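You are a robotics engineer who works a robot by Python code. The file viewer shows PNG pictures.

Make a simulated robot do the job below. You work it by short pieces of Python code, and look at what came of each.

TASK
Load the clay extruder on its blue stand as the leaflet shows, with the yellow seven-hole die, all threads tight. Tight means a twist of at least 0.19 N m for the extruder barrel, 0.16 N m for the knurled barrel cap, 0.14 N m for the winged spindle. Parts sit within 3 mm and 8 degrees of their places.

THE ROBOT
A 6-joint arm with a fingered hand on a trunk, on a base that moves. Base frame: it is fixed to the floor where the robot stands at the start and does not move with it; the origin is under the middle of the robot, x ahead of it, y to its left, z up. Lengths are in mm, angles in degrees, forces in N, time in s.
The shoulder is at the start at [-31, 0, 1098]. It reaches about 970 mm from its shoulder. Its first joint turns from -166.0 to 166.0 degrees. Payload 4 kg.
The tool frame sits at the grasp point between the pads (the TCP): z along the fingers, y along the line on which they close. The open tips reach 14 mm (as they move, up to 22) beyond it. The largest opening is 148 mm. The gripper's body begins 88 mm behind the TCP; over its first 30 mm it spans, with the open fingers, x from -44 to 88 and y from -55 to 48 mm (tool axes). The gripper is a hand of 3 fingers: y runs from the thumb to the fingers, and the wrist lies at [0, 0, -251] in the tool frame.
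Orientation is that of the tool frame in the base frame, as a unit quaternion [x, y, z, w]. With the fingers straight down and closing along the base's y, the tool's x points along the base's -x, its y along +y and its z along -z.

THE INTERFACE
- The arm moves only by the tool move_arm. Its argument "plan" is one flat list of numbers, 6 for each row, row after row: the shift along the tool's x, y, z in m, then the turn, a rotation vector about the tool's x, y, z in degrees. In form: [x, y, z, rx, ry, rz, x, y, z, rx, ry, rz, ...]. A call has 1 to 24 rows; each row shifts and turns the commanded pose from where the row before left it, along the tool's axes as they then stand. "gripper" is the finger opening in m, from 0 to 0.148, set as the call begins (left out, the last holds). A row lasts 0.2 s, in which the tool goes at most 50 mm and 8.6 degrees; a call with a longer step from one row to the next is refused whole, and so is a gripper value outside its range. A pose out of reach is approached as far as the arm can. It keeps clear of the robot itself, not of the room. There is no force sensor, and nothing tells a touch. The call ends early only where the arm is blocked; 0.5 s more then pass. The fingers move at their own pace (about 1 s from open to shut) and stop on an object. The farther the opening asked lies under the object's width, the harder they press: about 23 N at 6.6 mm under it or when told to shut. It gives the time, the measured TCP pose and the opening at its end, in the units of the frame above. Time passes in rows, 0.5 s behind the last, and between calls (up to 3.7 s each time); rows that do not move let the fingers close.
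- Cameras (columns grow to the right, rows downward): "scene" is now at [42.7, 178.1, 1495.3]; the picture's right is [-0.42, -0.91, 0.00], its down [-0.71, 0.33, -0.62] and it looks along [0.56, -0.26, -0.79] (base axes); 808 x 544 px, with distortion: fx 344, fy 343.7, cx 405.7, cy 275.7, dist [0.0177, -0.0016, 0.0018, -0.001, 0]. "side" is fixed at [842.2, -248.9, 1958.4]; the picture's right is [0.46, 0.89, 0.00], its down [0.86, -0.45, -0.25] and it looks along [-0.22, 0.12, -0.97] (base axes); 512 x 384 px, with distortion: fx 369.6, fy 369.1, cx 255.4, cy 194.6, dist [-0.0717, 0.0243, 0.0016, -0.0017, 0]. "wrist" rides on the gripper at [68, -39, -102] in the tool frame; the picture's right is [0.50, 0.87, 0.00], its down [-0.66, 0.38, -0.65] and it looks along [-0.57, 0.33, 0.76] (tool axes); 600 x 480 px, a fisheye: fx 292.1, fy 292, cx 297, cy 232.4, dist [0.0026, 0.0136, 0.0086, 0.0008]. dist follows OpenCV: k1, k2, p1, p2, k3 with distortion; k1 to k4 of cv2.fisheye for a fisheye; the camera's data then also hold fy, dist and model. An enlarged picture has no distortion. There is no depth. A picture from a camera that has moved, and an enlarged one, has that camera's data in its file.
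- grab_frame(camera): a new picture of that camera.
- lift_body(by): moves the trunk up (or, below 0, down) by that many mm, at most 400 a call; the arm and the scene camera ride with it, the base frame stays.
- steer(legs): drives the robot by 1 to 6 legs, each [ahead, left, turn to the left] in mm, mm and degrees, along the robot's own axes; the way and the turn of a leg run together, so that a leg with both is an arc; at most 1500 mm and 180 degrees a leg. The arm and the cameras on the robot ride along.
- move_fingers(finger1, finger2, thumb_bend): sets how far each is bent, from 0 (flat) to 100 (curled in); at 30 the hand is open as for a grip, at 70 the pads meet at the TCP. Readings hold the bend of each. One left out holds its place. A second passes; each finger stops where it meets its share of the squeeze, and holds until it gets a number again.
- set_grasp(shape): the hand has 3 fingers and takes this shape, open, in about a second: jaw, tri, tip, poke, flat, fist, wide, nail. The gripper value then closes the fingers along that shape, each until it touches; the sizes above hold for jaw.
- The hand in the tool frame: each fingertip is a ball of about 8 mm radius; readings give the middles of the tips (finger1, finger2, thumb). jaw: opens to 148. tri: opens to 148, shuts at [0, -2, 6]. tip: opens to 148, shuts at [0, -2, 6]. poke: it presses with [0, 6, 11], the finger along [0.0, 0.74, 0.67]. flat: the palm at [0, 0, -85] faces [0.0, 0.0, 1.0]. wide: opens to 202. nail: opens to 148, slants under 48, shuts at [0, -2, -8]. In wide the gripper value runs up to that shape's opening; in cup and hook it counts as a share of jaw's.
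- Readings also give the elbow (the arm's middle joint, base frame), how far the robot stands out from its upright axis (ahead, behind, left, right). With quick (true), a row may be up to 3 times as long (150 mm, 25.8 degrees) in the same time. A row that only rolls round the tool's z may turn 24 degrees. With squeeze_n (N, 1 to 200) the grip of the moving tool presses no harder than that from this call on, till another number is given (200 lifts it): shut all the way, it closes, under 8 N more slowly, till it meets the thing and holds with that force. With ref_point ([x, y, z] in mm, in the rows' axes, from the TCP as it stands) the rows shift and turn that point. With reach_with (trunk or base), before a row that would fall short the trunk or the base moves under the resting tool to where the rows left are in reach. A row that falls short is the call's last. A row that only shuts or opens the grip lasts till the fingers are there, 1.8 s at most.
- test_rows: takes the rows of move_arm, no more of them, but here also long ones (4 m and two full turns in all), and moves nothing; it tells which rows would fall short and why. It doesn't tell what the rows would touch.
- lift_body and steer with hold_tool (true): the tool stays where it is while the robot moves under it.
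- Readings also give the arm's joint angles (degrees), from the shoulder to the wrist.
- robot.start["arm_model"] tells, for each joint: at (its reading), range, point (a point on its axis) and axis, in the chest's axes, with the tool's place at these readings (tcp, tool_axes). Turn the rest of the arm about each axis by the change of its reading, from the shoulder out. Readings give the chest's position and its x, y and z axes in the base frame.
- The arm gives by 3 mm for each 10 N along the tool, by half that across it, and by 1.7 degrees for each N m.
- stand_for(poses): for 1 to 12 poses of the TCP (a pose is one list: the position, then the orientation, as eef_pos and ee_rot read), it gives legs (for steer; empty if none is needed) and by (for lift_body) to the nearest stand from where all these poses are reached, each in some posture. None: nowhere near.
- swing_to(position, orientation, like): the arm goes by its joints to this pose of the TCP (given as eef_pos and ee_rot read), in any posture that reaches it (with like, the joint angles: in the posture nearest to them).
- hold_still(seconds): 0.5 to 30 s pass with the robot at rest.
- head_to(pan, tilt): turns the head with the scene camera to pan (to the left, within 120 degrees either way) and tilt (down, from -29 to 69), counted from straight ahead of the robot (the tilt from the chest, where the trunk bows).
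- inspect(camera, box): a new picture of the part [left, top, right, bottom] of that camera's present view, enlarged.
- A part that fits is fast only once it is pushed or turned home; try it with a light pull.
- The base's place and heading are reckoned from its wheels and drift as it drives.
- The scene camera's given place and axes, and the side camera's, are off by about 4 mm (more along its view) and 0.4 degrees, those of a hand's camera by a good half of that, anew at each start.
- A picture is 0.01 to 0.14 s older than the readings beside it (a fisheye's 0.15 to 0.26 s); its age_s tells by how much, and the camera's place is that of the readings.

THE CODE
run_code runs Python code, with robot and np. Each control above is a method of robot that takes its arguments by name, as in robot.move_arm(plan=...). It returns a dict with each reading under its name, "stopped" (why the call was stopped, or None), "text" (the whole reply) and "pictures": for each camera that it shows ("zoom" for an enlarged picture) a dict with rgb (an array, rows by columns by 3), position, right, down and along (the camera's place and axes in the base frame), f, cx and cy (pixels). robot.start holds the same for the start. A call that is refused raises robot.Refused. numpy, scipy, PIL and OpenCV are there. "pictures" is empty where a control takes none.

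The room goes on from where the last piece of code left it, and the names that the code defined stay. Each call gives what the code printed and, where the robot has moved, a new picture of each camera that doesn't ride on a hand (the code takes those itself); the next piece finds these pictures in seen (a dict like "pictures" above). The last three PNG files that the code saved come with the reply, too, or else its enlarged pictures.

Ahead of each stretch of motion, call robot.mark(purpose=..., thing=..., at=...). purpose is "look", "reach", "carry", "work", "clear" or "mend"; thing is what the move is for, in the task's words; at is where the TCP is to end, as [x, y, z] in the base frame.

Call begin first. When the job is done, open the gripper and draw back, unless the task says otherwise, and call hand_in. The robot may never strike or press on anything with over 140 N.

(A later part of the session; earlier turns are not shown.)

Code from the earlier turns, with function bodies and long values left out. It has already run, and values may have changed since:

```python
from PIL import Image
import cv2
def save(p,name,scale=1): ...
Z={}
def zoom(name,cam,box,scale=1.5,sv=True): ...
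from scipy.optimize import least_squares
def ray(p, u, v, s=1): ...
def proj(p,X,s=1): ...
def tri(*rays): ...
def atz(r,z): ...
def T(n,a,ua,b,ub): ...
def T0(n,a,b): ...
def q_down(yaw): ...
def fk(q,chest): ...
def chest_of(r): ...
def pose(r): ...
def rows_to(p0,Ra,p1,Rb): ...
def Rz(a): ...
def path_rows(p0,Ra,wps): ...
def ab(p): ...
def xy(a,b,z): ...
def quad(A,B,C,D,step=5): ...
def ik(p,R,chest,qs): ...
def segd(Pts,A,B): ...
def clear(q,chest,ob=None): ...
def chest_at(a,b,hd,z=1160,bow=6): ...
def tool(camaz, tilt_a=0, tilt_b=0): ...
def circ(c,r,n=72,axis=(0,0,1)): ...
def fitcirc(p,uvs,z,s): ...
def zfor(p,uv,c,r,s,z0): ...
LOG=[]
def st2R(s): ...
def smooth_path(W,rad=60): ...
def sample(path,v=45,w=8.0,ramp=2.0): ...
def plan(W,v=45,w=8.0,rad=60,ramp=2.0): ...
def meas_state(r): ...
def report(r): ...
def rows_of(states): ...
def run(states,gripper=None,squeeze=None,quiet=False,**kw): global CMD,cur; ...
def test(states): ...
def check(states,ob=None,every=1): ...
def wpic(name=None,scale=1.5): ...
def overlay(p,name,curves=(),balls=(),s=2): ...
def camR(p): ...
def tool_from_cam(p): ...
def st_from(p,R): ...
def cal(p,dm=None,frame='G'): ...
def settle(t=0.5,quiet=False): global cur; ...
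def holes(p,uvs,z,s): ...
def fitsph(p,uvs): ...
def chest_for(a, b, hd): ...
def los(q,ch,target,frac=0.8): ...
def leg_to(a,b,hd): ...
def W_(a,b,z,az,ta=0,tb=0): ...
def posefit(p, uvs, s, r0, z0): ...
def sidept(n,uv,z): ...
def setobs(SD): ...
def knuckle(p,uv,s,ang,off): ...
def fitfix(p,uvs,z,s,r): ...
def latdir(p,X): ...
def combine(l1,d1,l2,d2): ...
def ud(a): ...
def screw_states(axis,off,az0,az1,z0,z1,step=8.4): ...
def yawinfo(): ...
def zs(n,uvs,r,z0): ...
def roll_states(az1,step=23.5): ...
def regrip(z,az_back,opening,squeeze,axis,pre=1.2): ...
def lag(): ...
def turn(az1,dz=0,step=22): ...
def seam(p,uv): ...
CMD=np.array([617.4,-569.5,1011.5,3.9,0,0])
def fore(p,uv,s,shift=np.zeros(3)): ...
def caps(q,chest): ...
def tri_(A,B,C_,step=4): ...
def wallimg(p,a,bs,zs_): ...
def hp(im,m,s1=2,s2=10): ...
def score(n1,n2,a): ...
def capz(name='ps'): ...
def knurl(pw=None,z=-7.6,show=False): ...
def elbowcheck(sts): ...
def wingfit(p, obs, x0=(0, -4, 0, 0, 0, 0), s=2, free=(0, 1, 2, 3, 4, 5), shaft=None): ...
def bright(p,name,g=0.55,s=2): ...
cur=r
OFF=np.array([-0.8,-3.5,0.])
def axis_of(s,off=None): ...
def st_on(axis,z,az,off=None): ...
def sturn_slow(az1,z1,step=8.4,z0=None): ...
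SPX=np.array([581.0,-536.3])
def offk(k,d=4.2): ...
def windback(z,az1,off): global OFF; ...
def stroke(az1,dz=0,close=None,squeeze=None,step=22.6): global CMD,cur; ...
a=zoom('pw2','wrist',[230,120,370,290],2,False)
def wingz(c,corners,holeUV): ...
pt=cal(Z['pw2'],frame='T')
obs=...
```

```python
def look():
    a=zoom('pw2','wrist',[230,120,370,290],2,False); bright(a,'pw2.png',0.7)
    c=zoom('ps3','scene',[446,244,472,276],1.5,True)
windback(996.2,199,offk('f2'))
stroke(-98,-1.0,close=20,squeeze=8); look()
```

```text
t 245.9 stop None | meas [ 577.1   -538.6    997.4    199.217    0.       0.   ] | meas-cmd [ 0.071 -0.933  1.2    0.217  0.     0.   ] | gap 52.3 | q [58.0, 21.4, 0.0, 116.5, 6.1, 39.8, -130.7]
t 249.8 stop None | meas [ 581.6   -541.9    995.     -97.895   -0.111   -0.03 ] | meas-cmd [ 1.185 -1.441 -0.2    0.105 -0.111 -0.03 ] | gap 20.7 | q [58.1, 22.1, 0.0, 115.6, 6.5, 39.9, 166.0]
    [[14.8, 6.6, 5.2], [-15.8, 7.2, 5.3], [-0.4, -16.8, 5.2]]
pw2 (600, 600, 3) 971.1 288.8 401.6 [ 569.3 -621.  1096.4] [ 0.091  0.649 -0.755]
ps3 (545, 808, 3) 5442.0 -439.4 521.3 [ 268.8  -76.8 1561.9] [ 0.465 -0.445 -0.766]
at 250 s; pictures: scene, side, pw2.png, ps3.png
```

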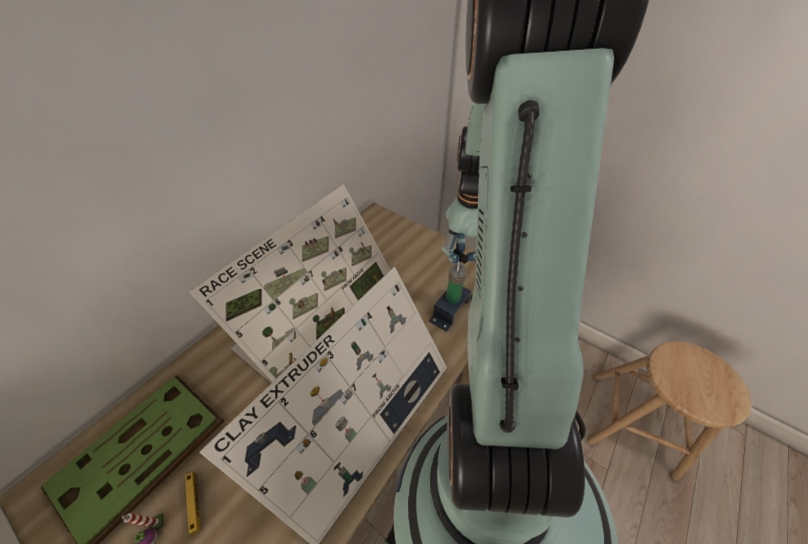

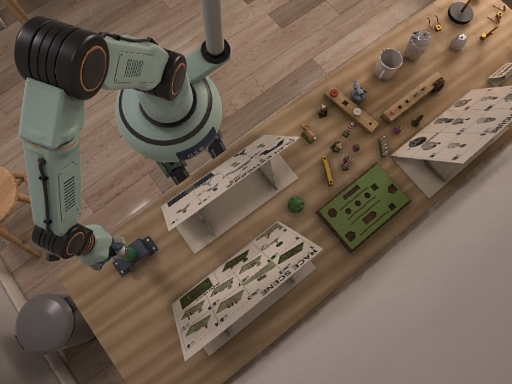

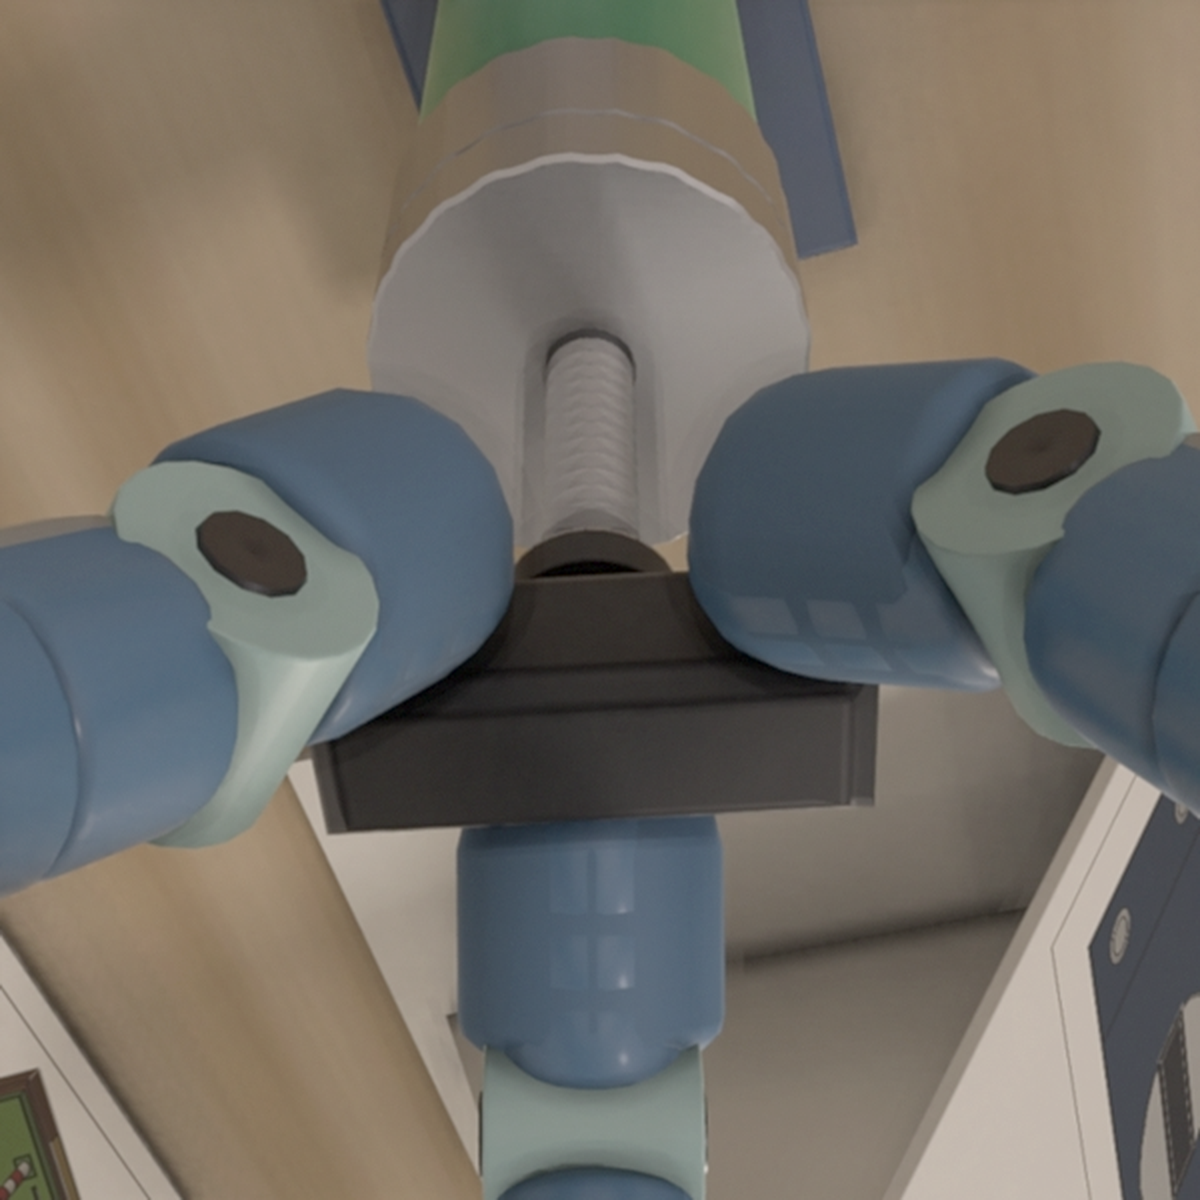

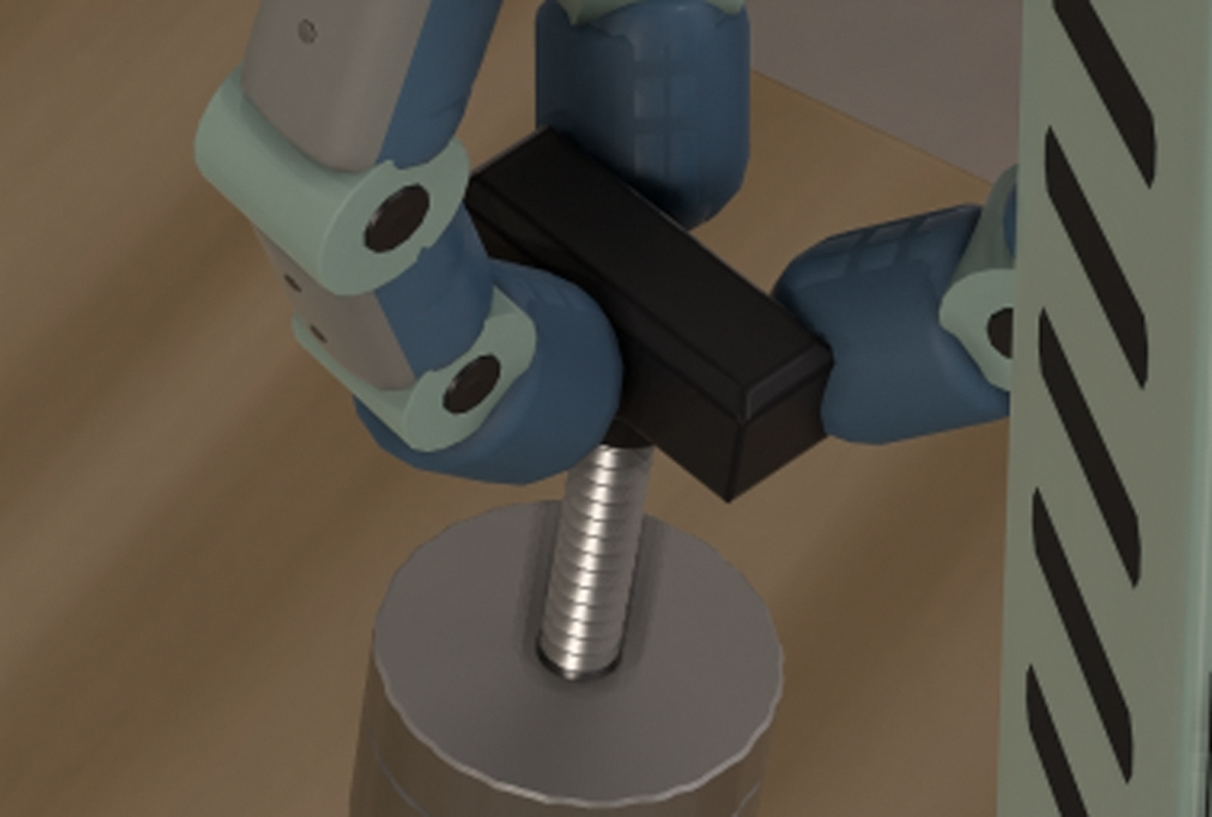

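```python
windback(994.7,202,offk('th'))
stroke(-98,-1.0,close=20,squeeze=8); look()
```

```text
t 254.0 stop None | meas [ 582.1   -532.2    995.6    202.319   -0.163    0.28 ] | meas-cmd [ 0.515 -0.059  0.9    0.319 -0.163  0.28 ] | gap 50.5 | q [57.1, 21.3, 0.0, 117.0, 6.5, 39.1, -133.1]
t 258.1 stop None | meas [ 577.1   -533.8    994.1    -97.792   -0.06     0.221] | meas-cmd [-0.59  -0.086  0.4    0.208 -0.06   0.221] | gap 21.2 | q [57.5, 21.4, 0.0, 117.2, 6.1, 38.9, 166.9]
    [[13.9, 9.0, 4.1], [-14.8, 11.2, 5.3], [-0.5, -18.1, 5.9]]
pw2 (600, 600, 3) 971.1 288.8 401.6 [ 566.1 -611.8 1095.7] [ 0.09   0.646 -0.758]
ps3 (545, 808, 3) 5442.0 -439.4 521.3 [ 268.8  -76.9 1562. ] [ 0.465 -0.445 -0.766]
at 258 s; pictures: scene, side, pw2.png, ps3.png
```

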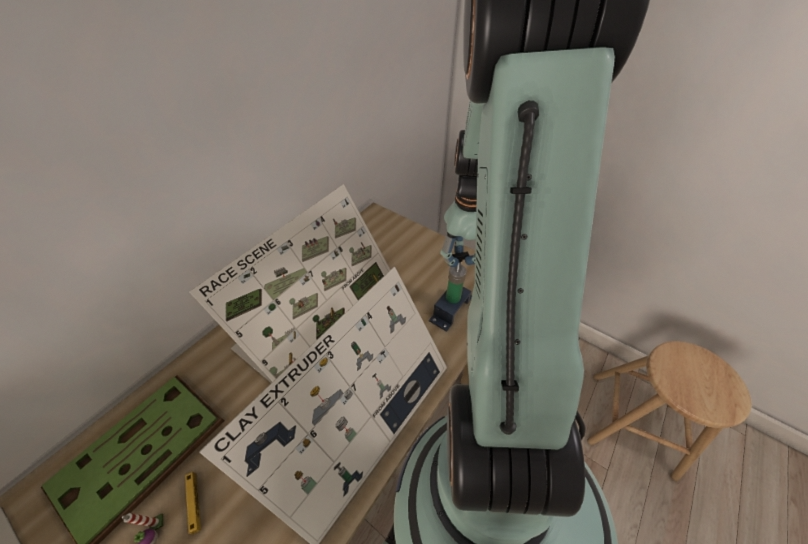

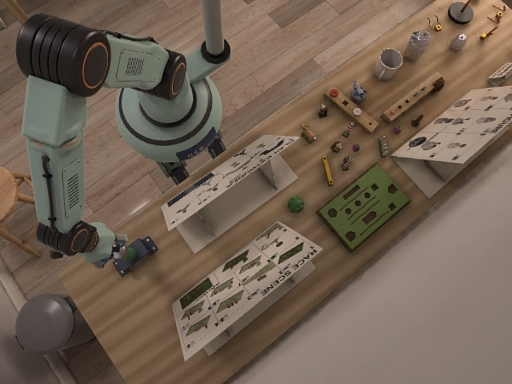

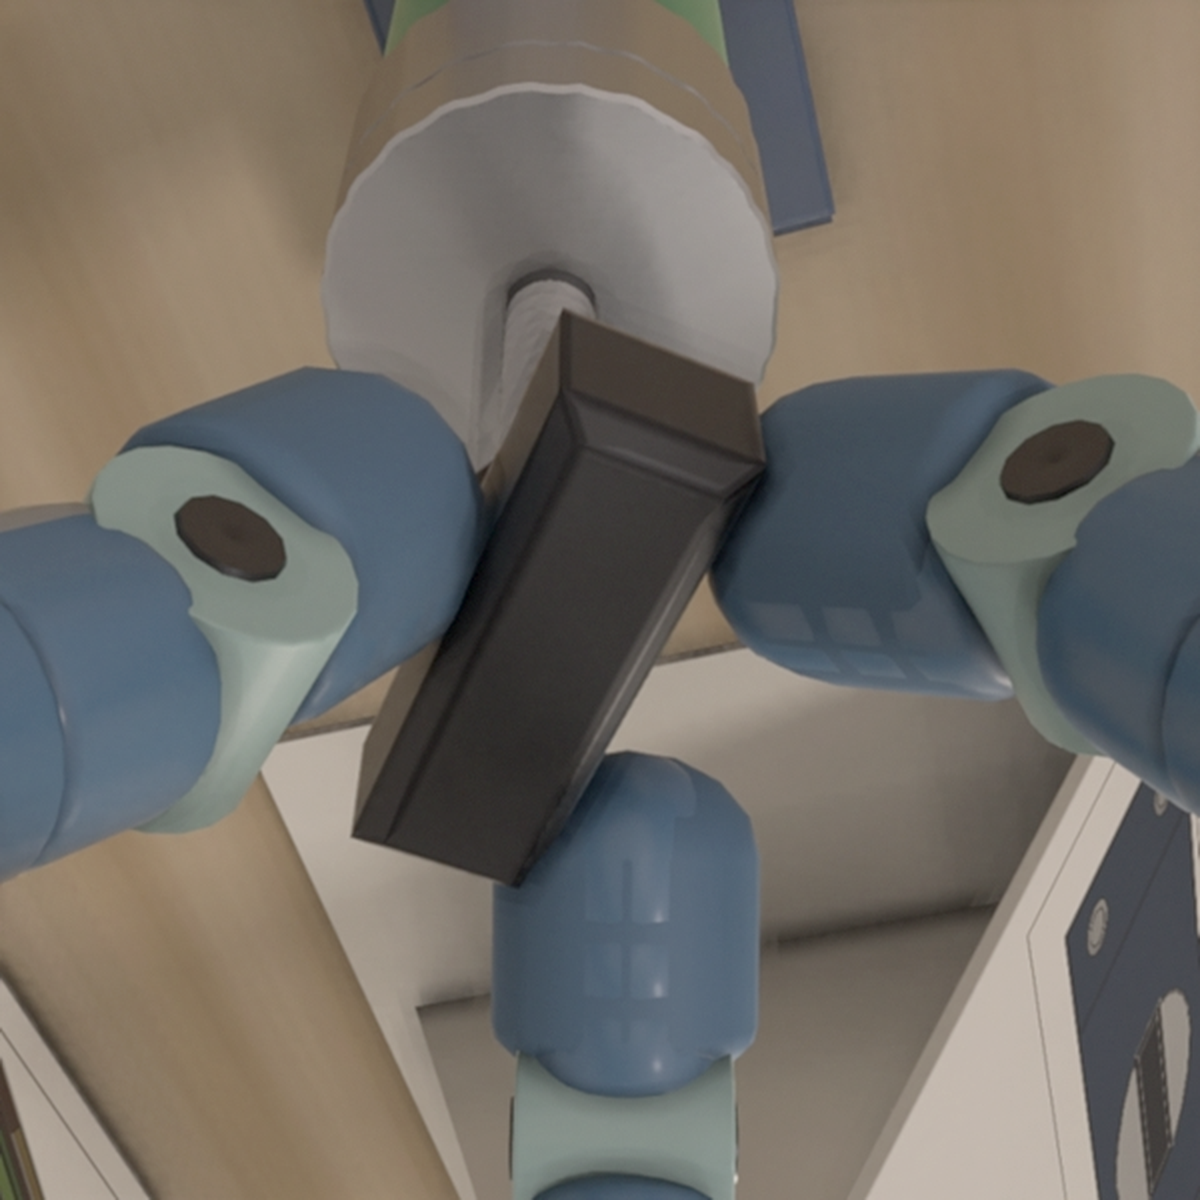

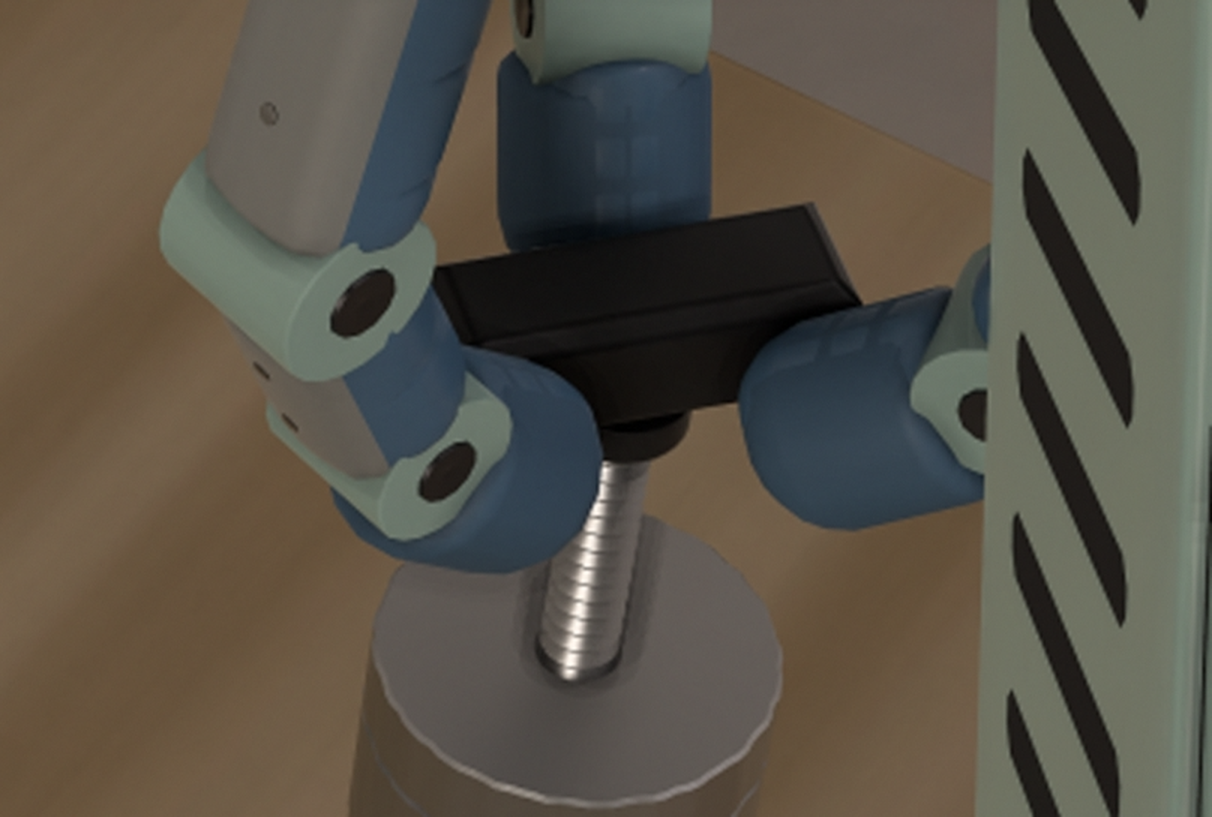

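```python
windback(993.0,208,offk('f1'))
stroke(-98,-1.0,close=20,squeeze=8,step=23); look()
```

```text
t 262.4 stop None | meas [ 584.8   -539.6    992.     208.396    0.065   -0.248] | meas-cmd [ 0.238 -1.074 -1.     0.396  0.065 -0.248] | gap 53.0 | q [57.4, 22.6, 0.0, 115.3, 6.1, 40.0, -139.3]
t 266.5 stop None | meas [ 585.9   -540.2    991.3    -97.024   -0.141    0.08 ] | meas-cmd [ 1.006 -5.473 -0.7    0.976 -0.141  0.08 ] | gap 20.4 | q [56.7, 22.3, 0.0, 115.9, 6.1, 39.1, 166.7]
    [[15.0, -2.1, 2.9], [-16.7, 9.6, 5.7], [0.6, -14.7, 5.3]]
pw2 (600, 600, 3) 971.1 288.8 401.6 [ 575.7 -618.5 1092.8] [ 0.081  0.65  -0.755]
ps3 (545, 808, 3) 5442.0 -439.4 521.3 [ 268.   -81.8 1562.1] [ 0.464 -0.443 -0.767]
at 266 s; pictures: scene, side, pw2.png, ps3.png
```

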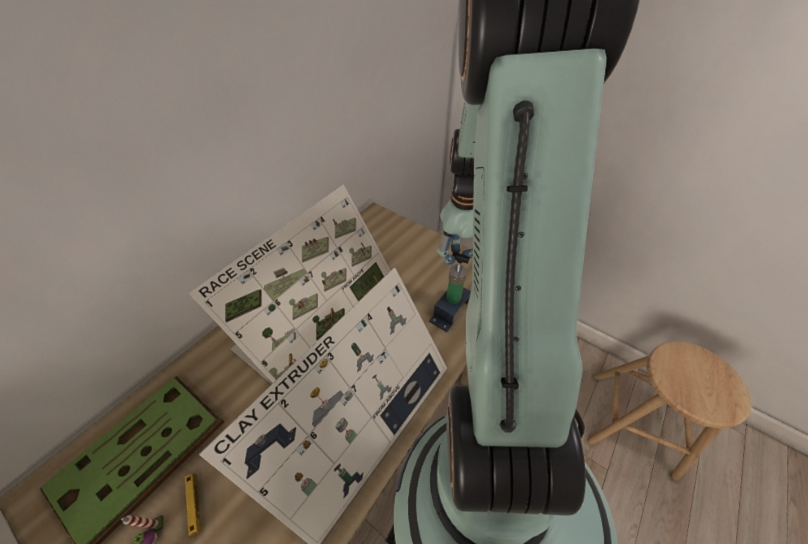

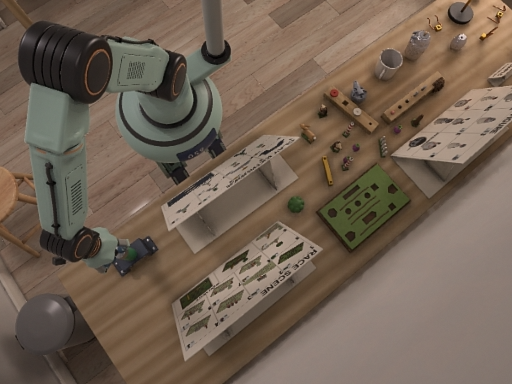

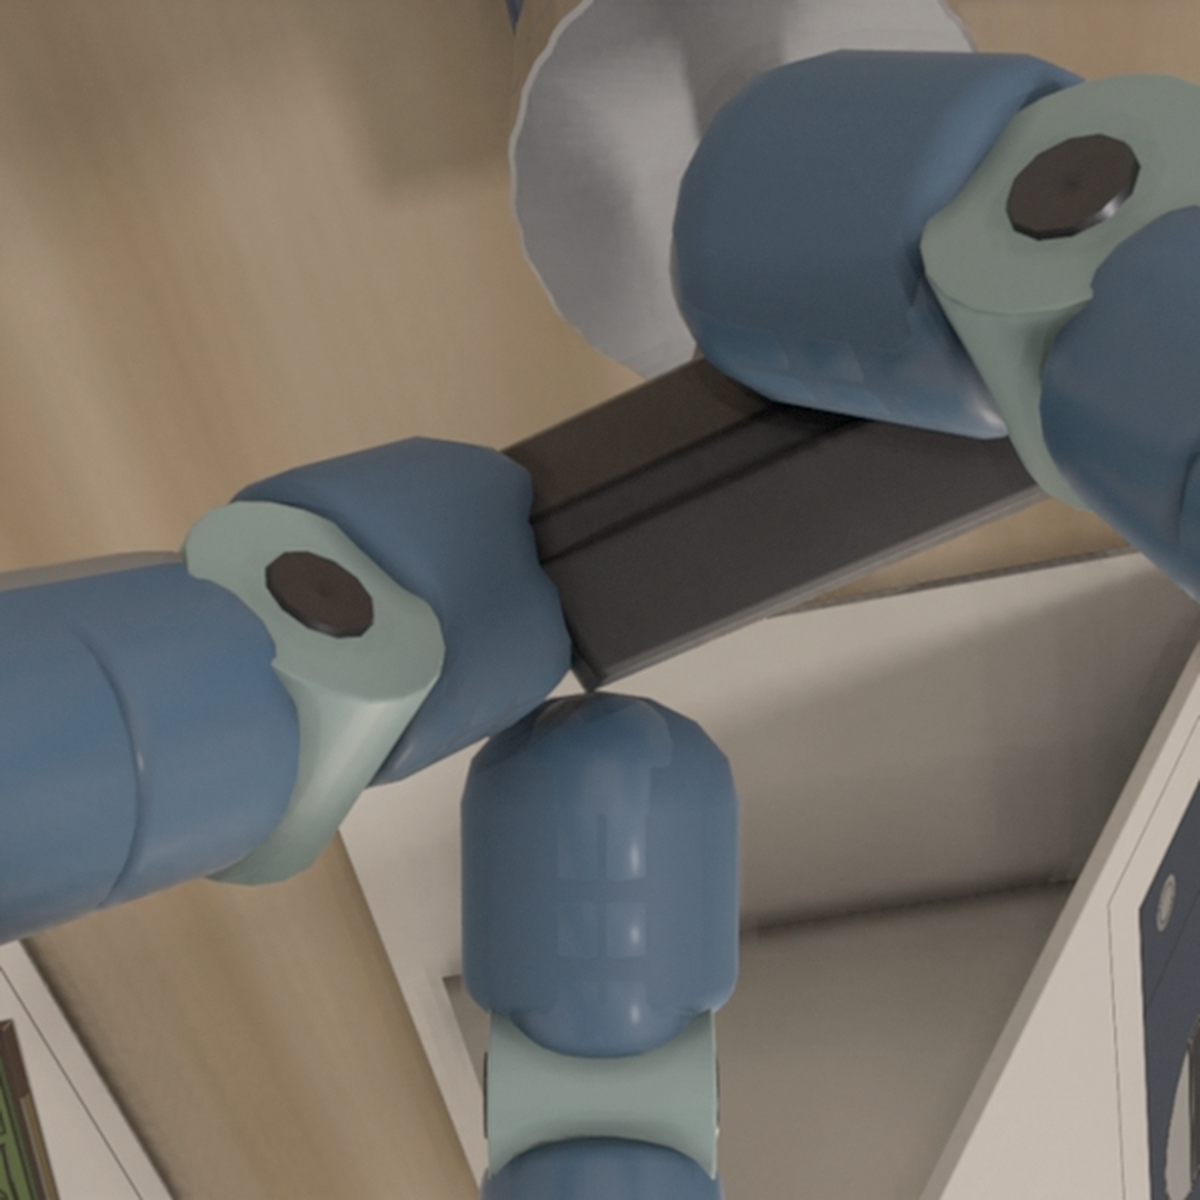

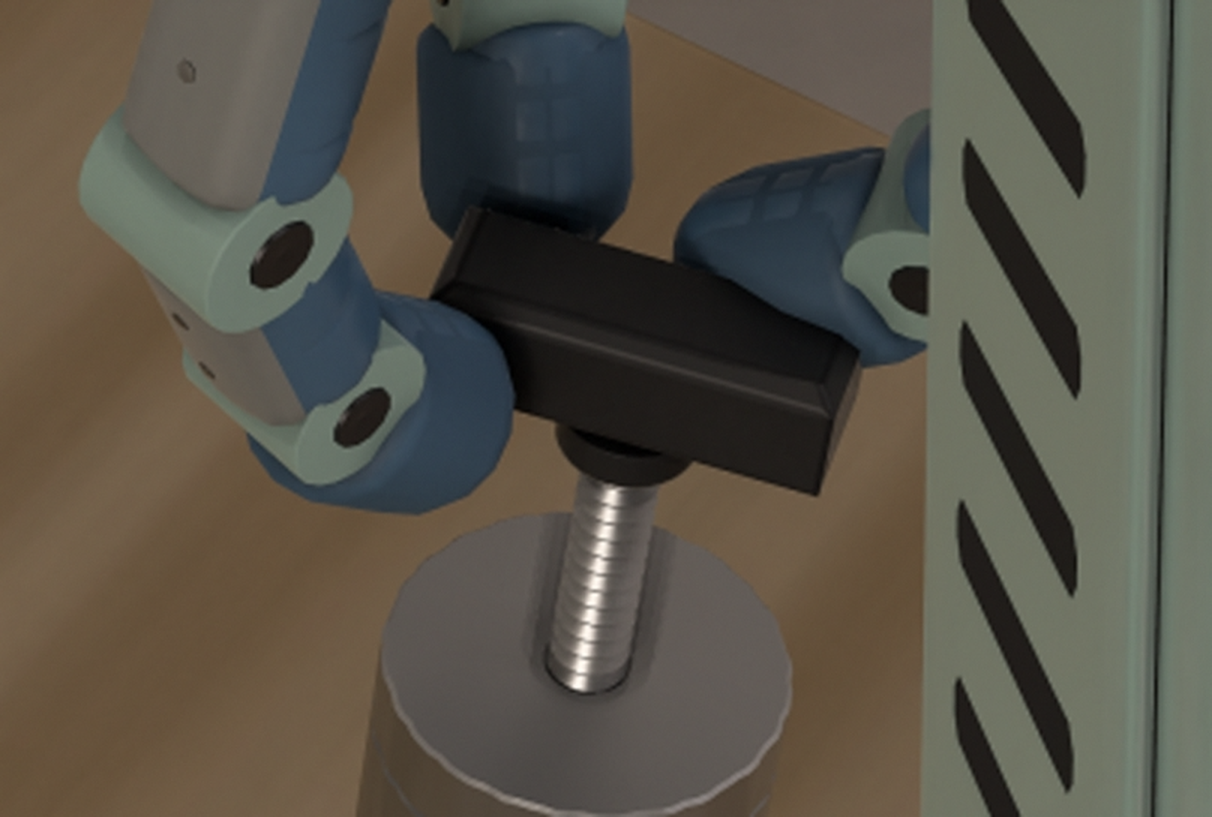

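```python
robot.mark(purpose='clear',thing='winged spindle',at=[581,-536.3,993])
run([[583.5,-537,992.3,-96,0,0],[582,-537,992.6,-95,0,0],[581,-536.3,993,-95,0,0]],gripper=56); settle()
print(cur['fingertips']); look()
```

```text
t 267.5 stop None | meas [ 581.3   -536.9    992.2    -94.718   -0.066    0.22 ] | meas-cmd [ 0.3   -0.6   -0.8    0.282 -0.066  0.22 ] | gap 57.4 | q [57.5, 21.8, 0.0, 116.6, 6.1, 39.0, 163.9]
t 268.0 stop None | meas [ 581.5   -537.     992.2    -94.563   -0.066    0.22 ] | meas-cmd [ 0.5   -0.7   -0.8    0.437 -0.066  0.22 ] | gap 56.6 | q [57.5, 21.8, 0.0, 116.6, 6.1, 39.0, 163.9]
[[31.6, 18.2, 6.1], [-32.2, 18.6, 5.7], [0.0, -36.5, 6.7]]
pw2 (600, 600, 3) 971.1 288.8 401.6 [ 573.7 -614.3 1094.6] [ 0.054  0.649 -0.759]
ps3 (545, 808, 3) 5442.0 -439.4 521.3 [ 268.7  -76.8 1561.9] [ 0.465 -0.445 -0.766]
at 268 s; pictures: scene, side, pw2.png, ps3.png
```

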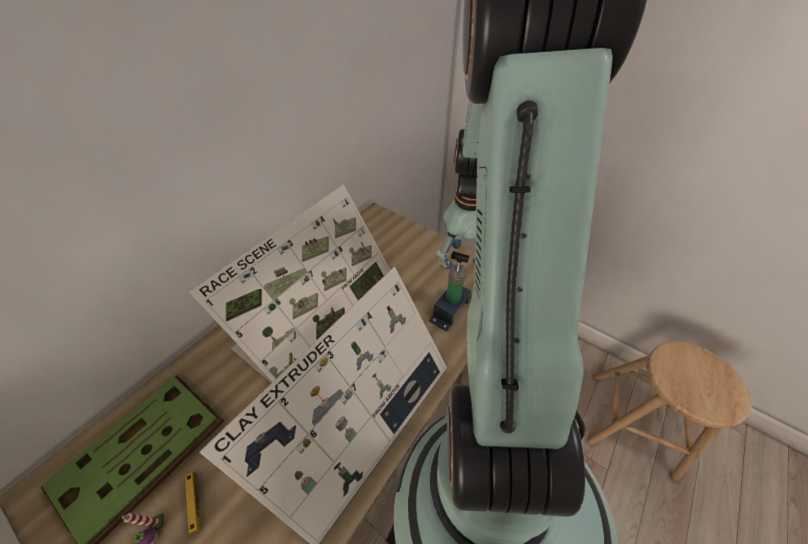

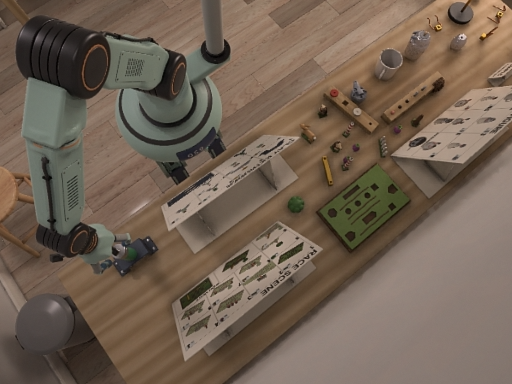

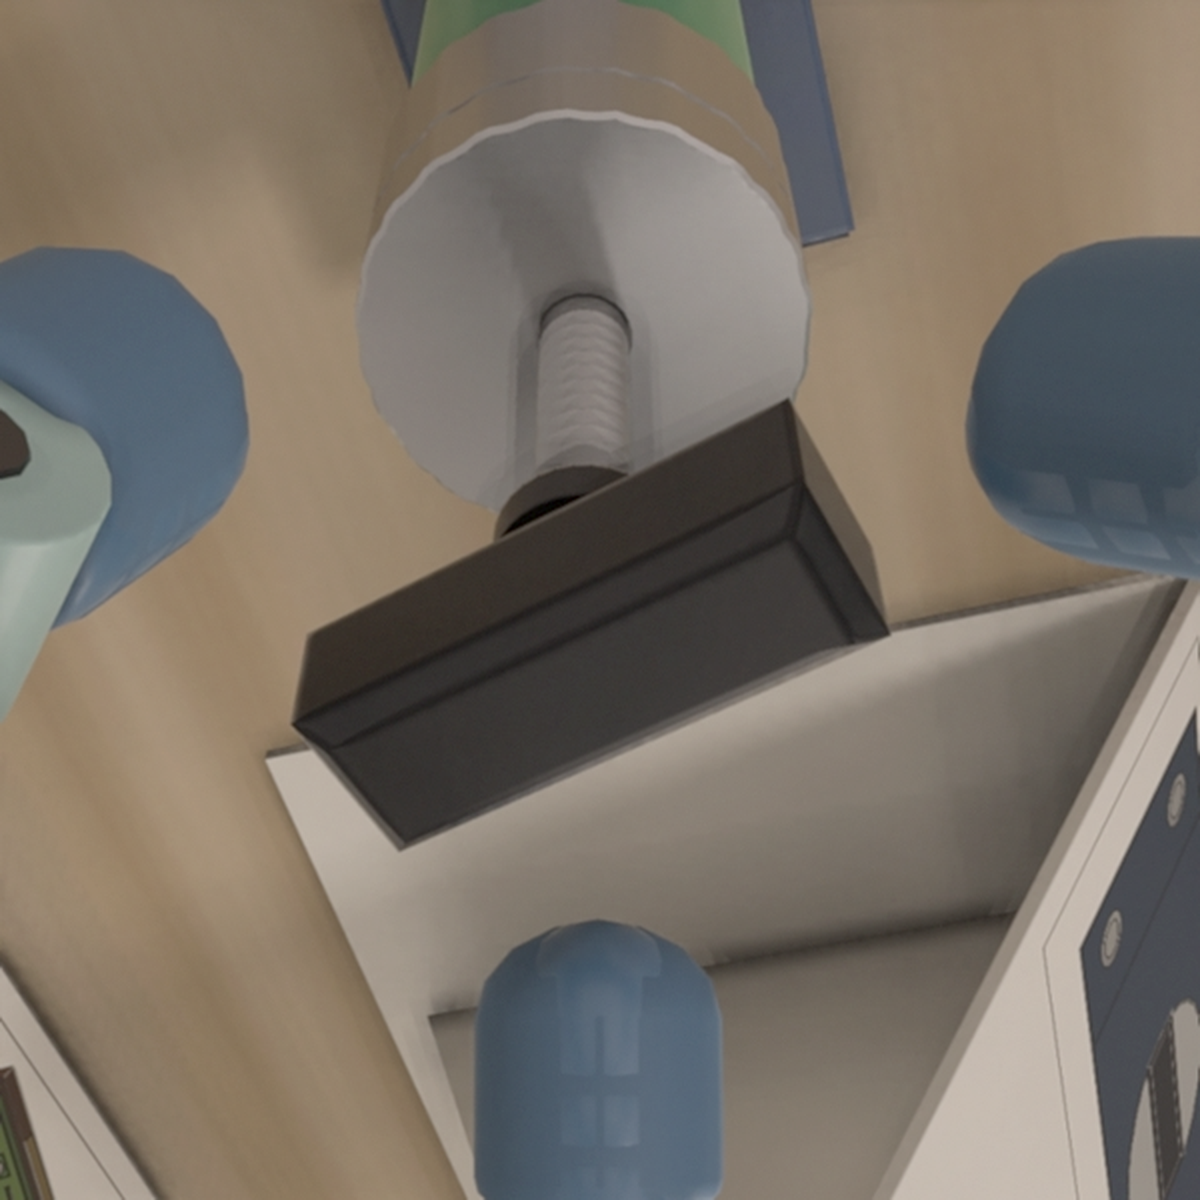

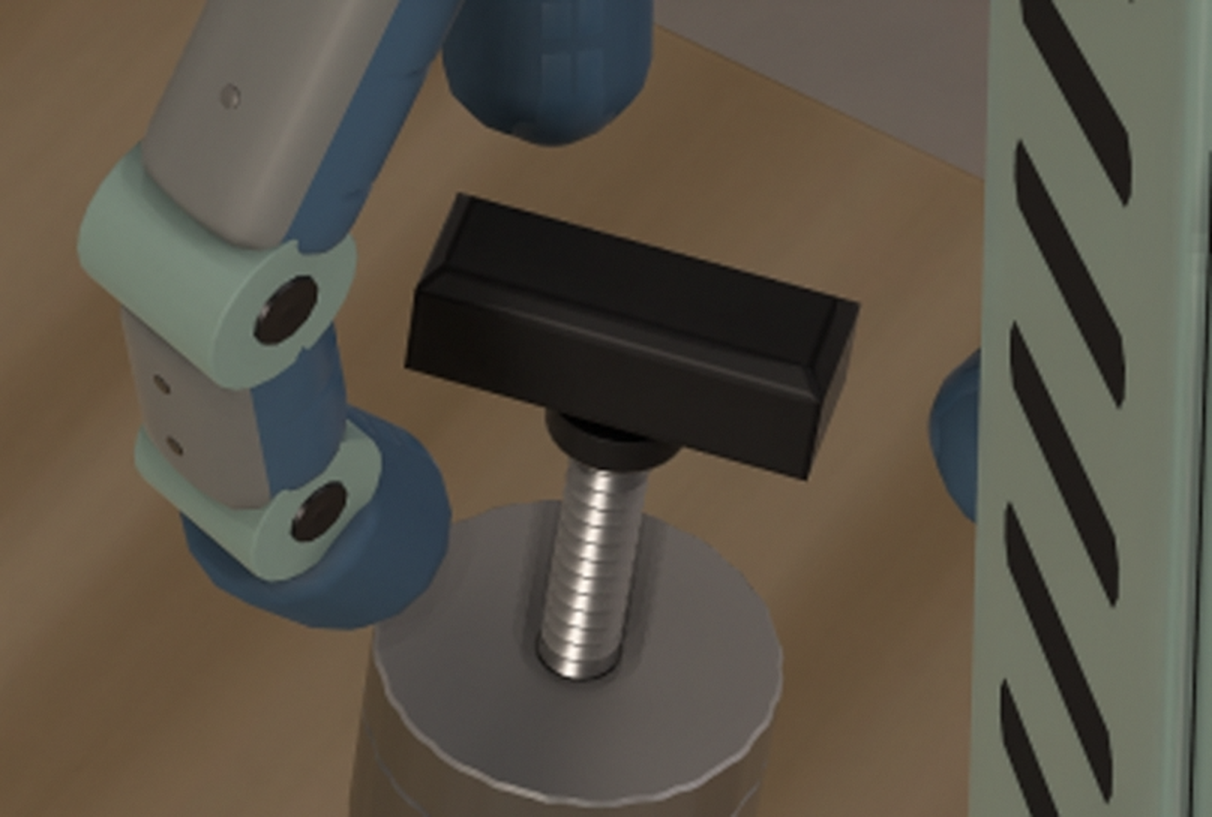

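```python
wingz(Z['ps3'],[(415,291),(458,192),(860,302),(820,402)],(579.5,649))
p=cal(Z['pw2'])
P=np.array([atz(ray(p,*uv,2),992.5) for uv in [(293,723),(400,850),(890,634),(804,481)]]); print(P.mean(0),np.linalg.norm(np.diff(np.r_[P,P[:1]],axis=0),axis=1),np.degrees(np.arctan2(*(P[3]-P[0]+P[2]-P[1])[[1,0]]))%180)
b=zoom('lf','scene',[332,459,366,500],1.5,False)
a=b['rgb'][20:340,180:480]
a=(255*(a/255.)**0.6).astype(np.uint8)
Image.fromarray(a).resize((1200,1280),Image.BICUBIC).save('lfa.png')
a=b['rgb'][120:520,290:620]
a=(255*(a/255.)**0.5).astype(np.uint8)
Image.fromarray(a).resize((990,1200),Image.BICUBIC).save('lfb.png')
print(list(Z.keys())[-12:])
```

```text
wing z 991.57 res [0.38 0.25] [14.3 40.1 14.1 40. ] az 24.9
[ 580.854 -539.05   992.5  ] [13.473 38.665 13.383 38.703] 25.042326925554278
lf (545, 808, 3) 4663.0 1164.4 -2465.1 [ 268.7  -76.8 1561.9] [ 0.465 -0.445 -0.766]
['l5', 'l7', 'l6', 'lf', 'sc', 'wf', 'sp', 'pw2', 'pw3', 'ps2', 'ps3', 'pw1']
at 268 s; pictures: lfa.png, lfb.png
```

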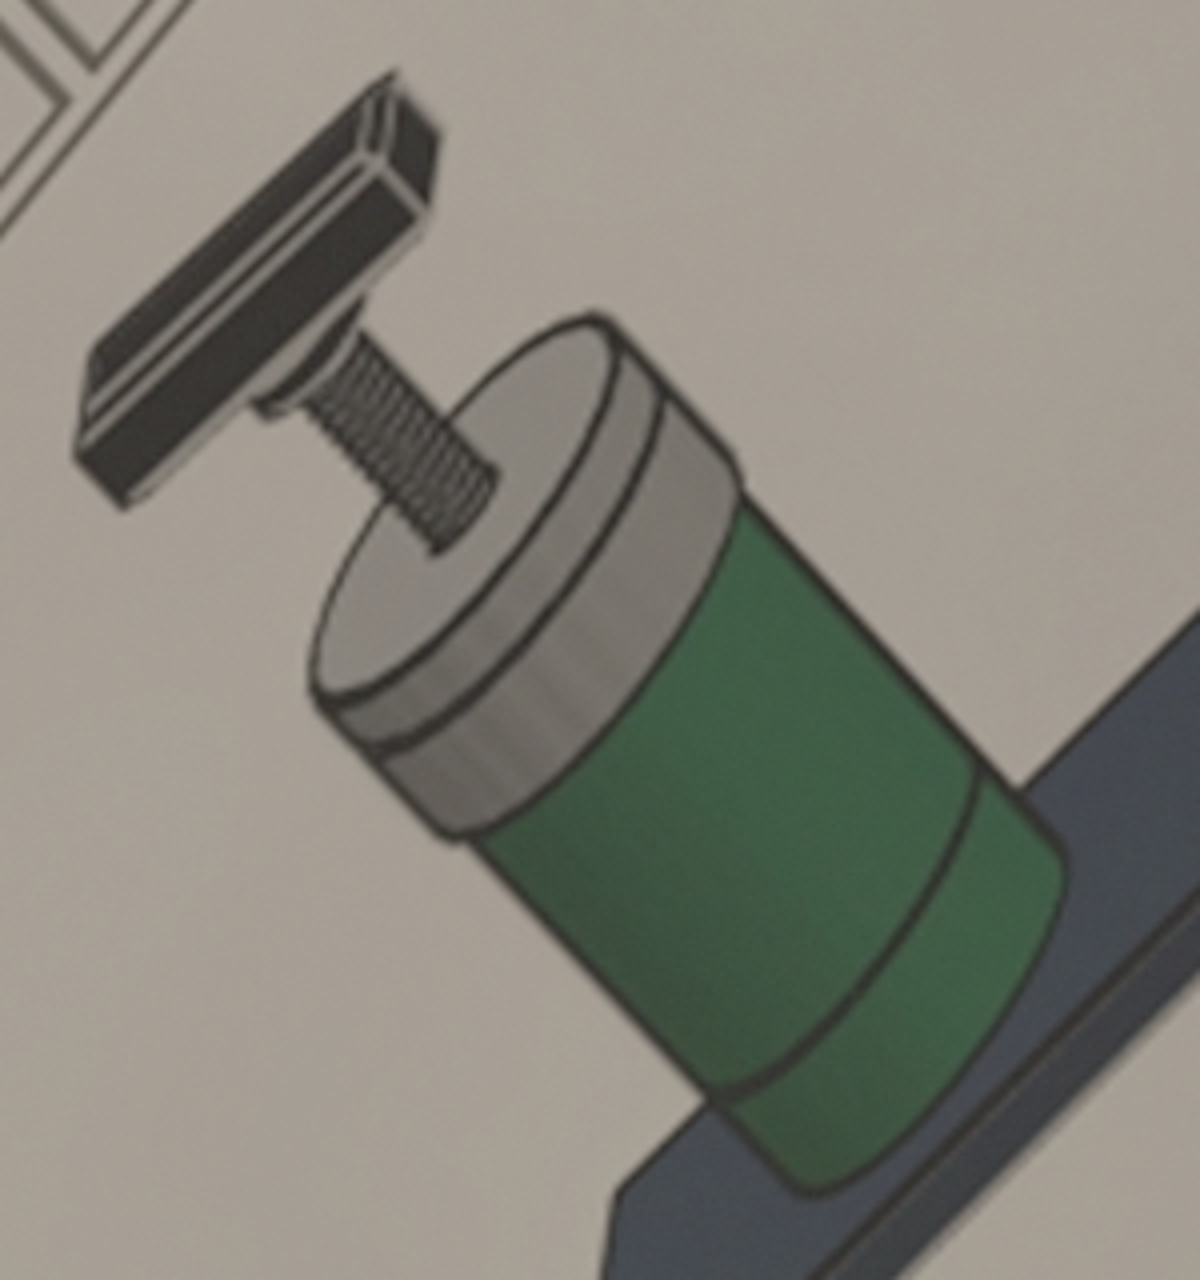

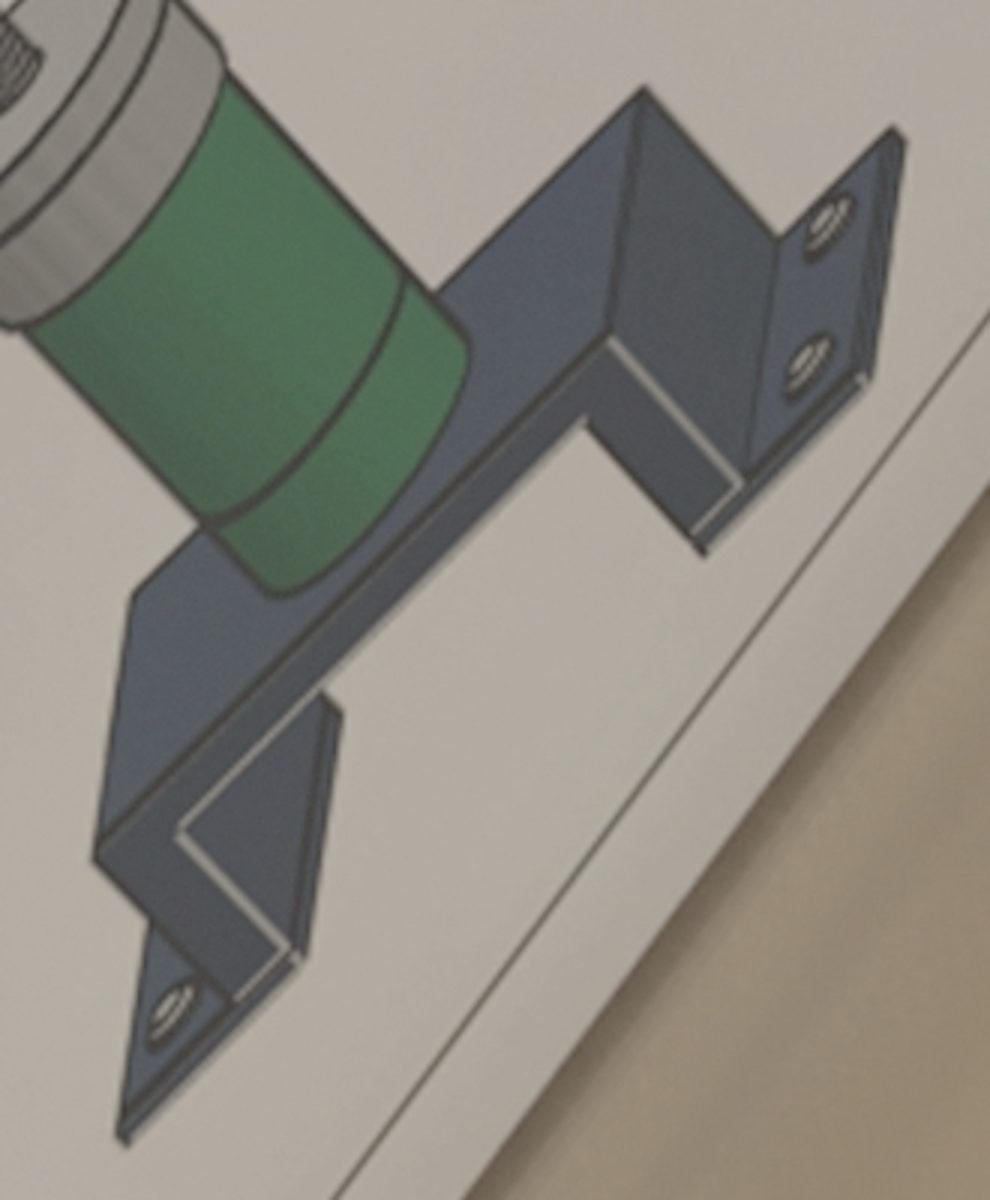

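```python
for k in ['scene_l','scene_w','scene_f','scene_c','scene_pw']:
    print(k,Z[k]['f'],Z[k]['position'],Z[k]['rgb'].shape)
save(Z['scene_f'],'a.png',1.5)
big=zoom('lbig','scene',[200,330,460,544],1.5,True)
```

```text
scene_l 1253.6 [  42.7  178.1 1495.3] (545, 808, 3)
scene_w 561.0 [  42.7  178.1 1495.3] (545, 808, 3)
scene_f 1339.2 [  42.7  178.1 1495.3] (545, 808, 3)
scene_c 495.8 [  42.7  178.1 1495.3] (545, 808, 3)
scene_pw 2534.0 [  42.7  178.1 1495.3] (545, 808, 3)
lbig (545, 808, 3) 888.2 597.1 -138.7 [ 268.7  -76.8 1561.9] [ 0.465 -0.445 -0.766]
at 268 s; pictures: a.png, lbig.png
```

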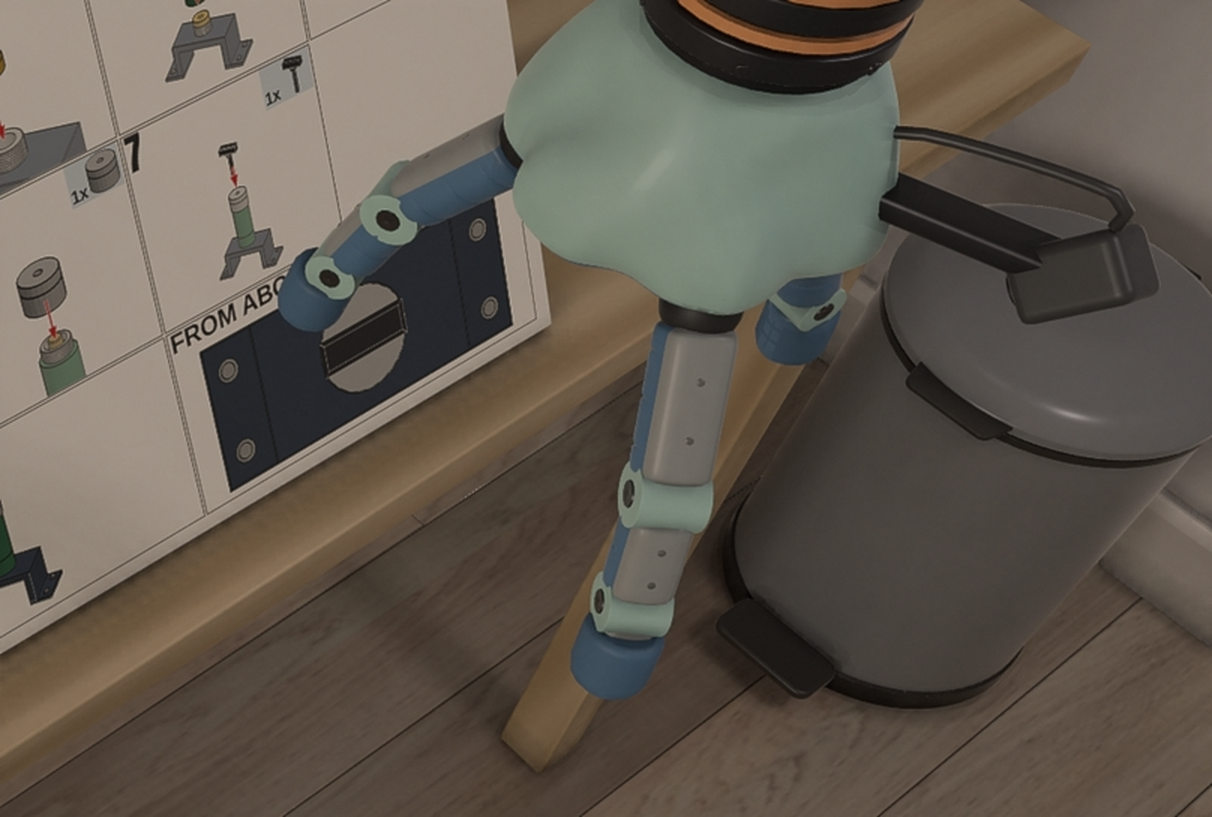

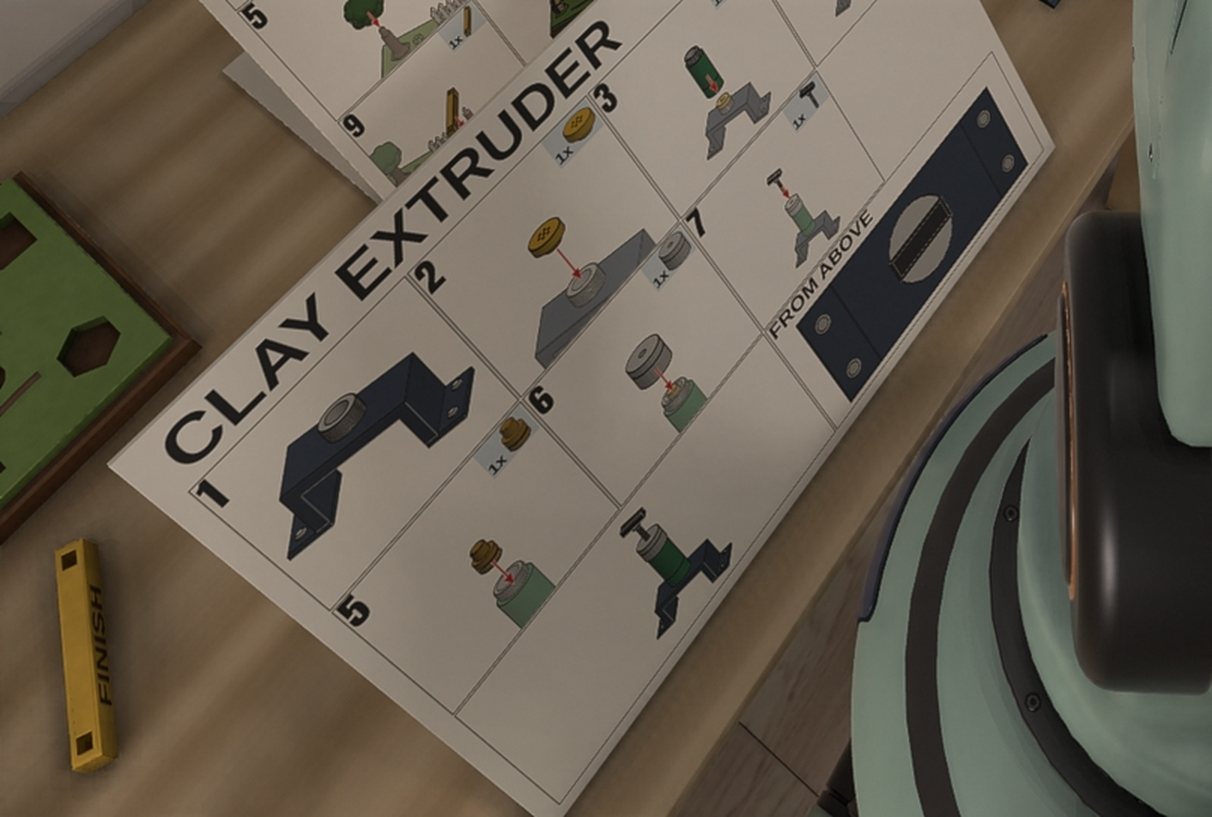

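```python
big=Z['lbig']; rd=lambda u,v:ray(big,u,v,1.5)[1]
TL,BL,BR,TM,BM=rd(189,490),rd(559,803),rd(1032,143),rd(588,96),rd(836,429)
h=np.cross(np.cross(TL,TM),np.cross(BL,BR)); h/=np.linalg.norm(h)
v=np.cross(np.cross(TL,BL),np.cross(TM,BM)); v/=np.linalg.norm(v)
if h[1]>0:h=-h
if v[2]<0:v=-v
print(h,v,h@v); nrm=np.cross(h,v); nrm/=np.linalg.norm(nrm); v=np.cross(nrm,h)
o=big['position']; P0=atz((o,BL),790)
hit=lambda d:o+d*((P0-o)@nrm)/(d@nrm)
lf=Z['lf']; C=hit(ray(lf,590,390,1.5)[1]); print(C)
sc_=14.0; us=(np.arange(900)-450)/sc_; vs=(600-np.arange(1200))/sc_
X=C+us[None,:,None]*h+vs[:,None,None]*v
uv=proj(lf,X.reshape(-1,3)).reshape(1200,900,2).astype(np.float32)
rect=cv2.remap(lf['rgb'],uv[...,0],uv[...,1],cv2.INTER_CUBIC)
Image.fromarray((255*(rect/255.)**0.55).astype(np.uint8)).save('rect.png')
```

```text
[ 0.186 -0.979 -0.077] [0.501 0.079 0.862] -0.05013282768823194
[437.789 -87.328 807.718]
at 268 s; pictures: rect.png
```

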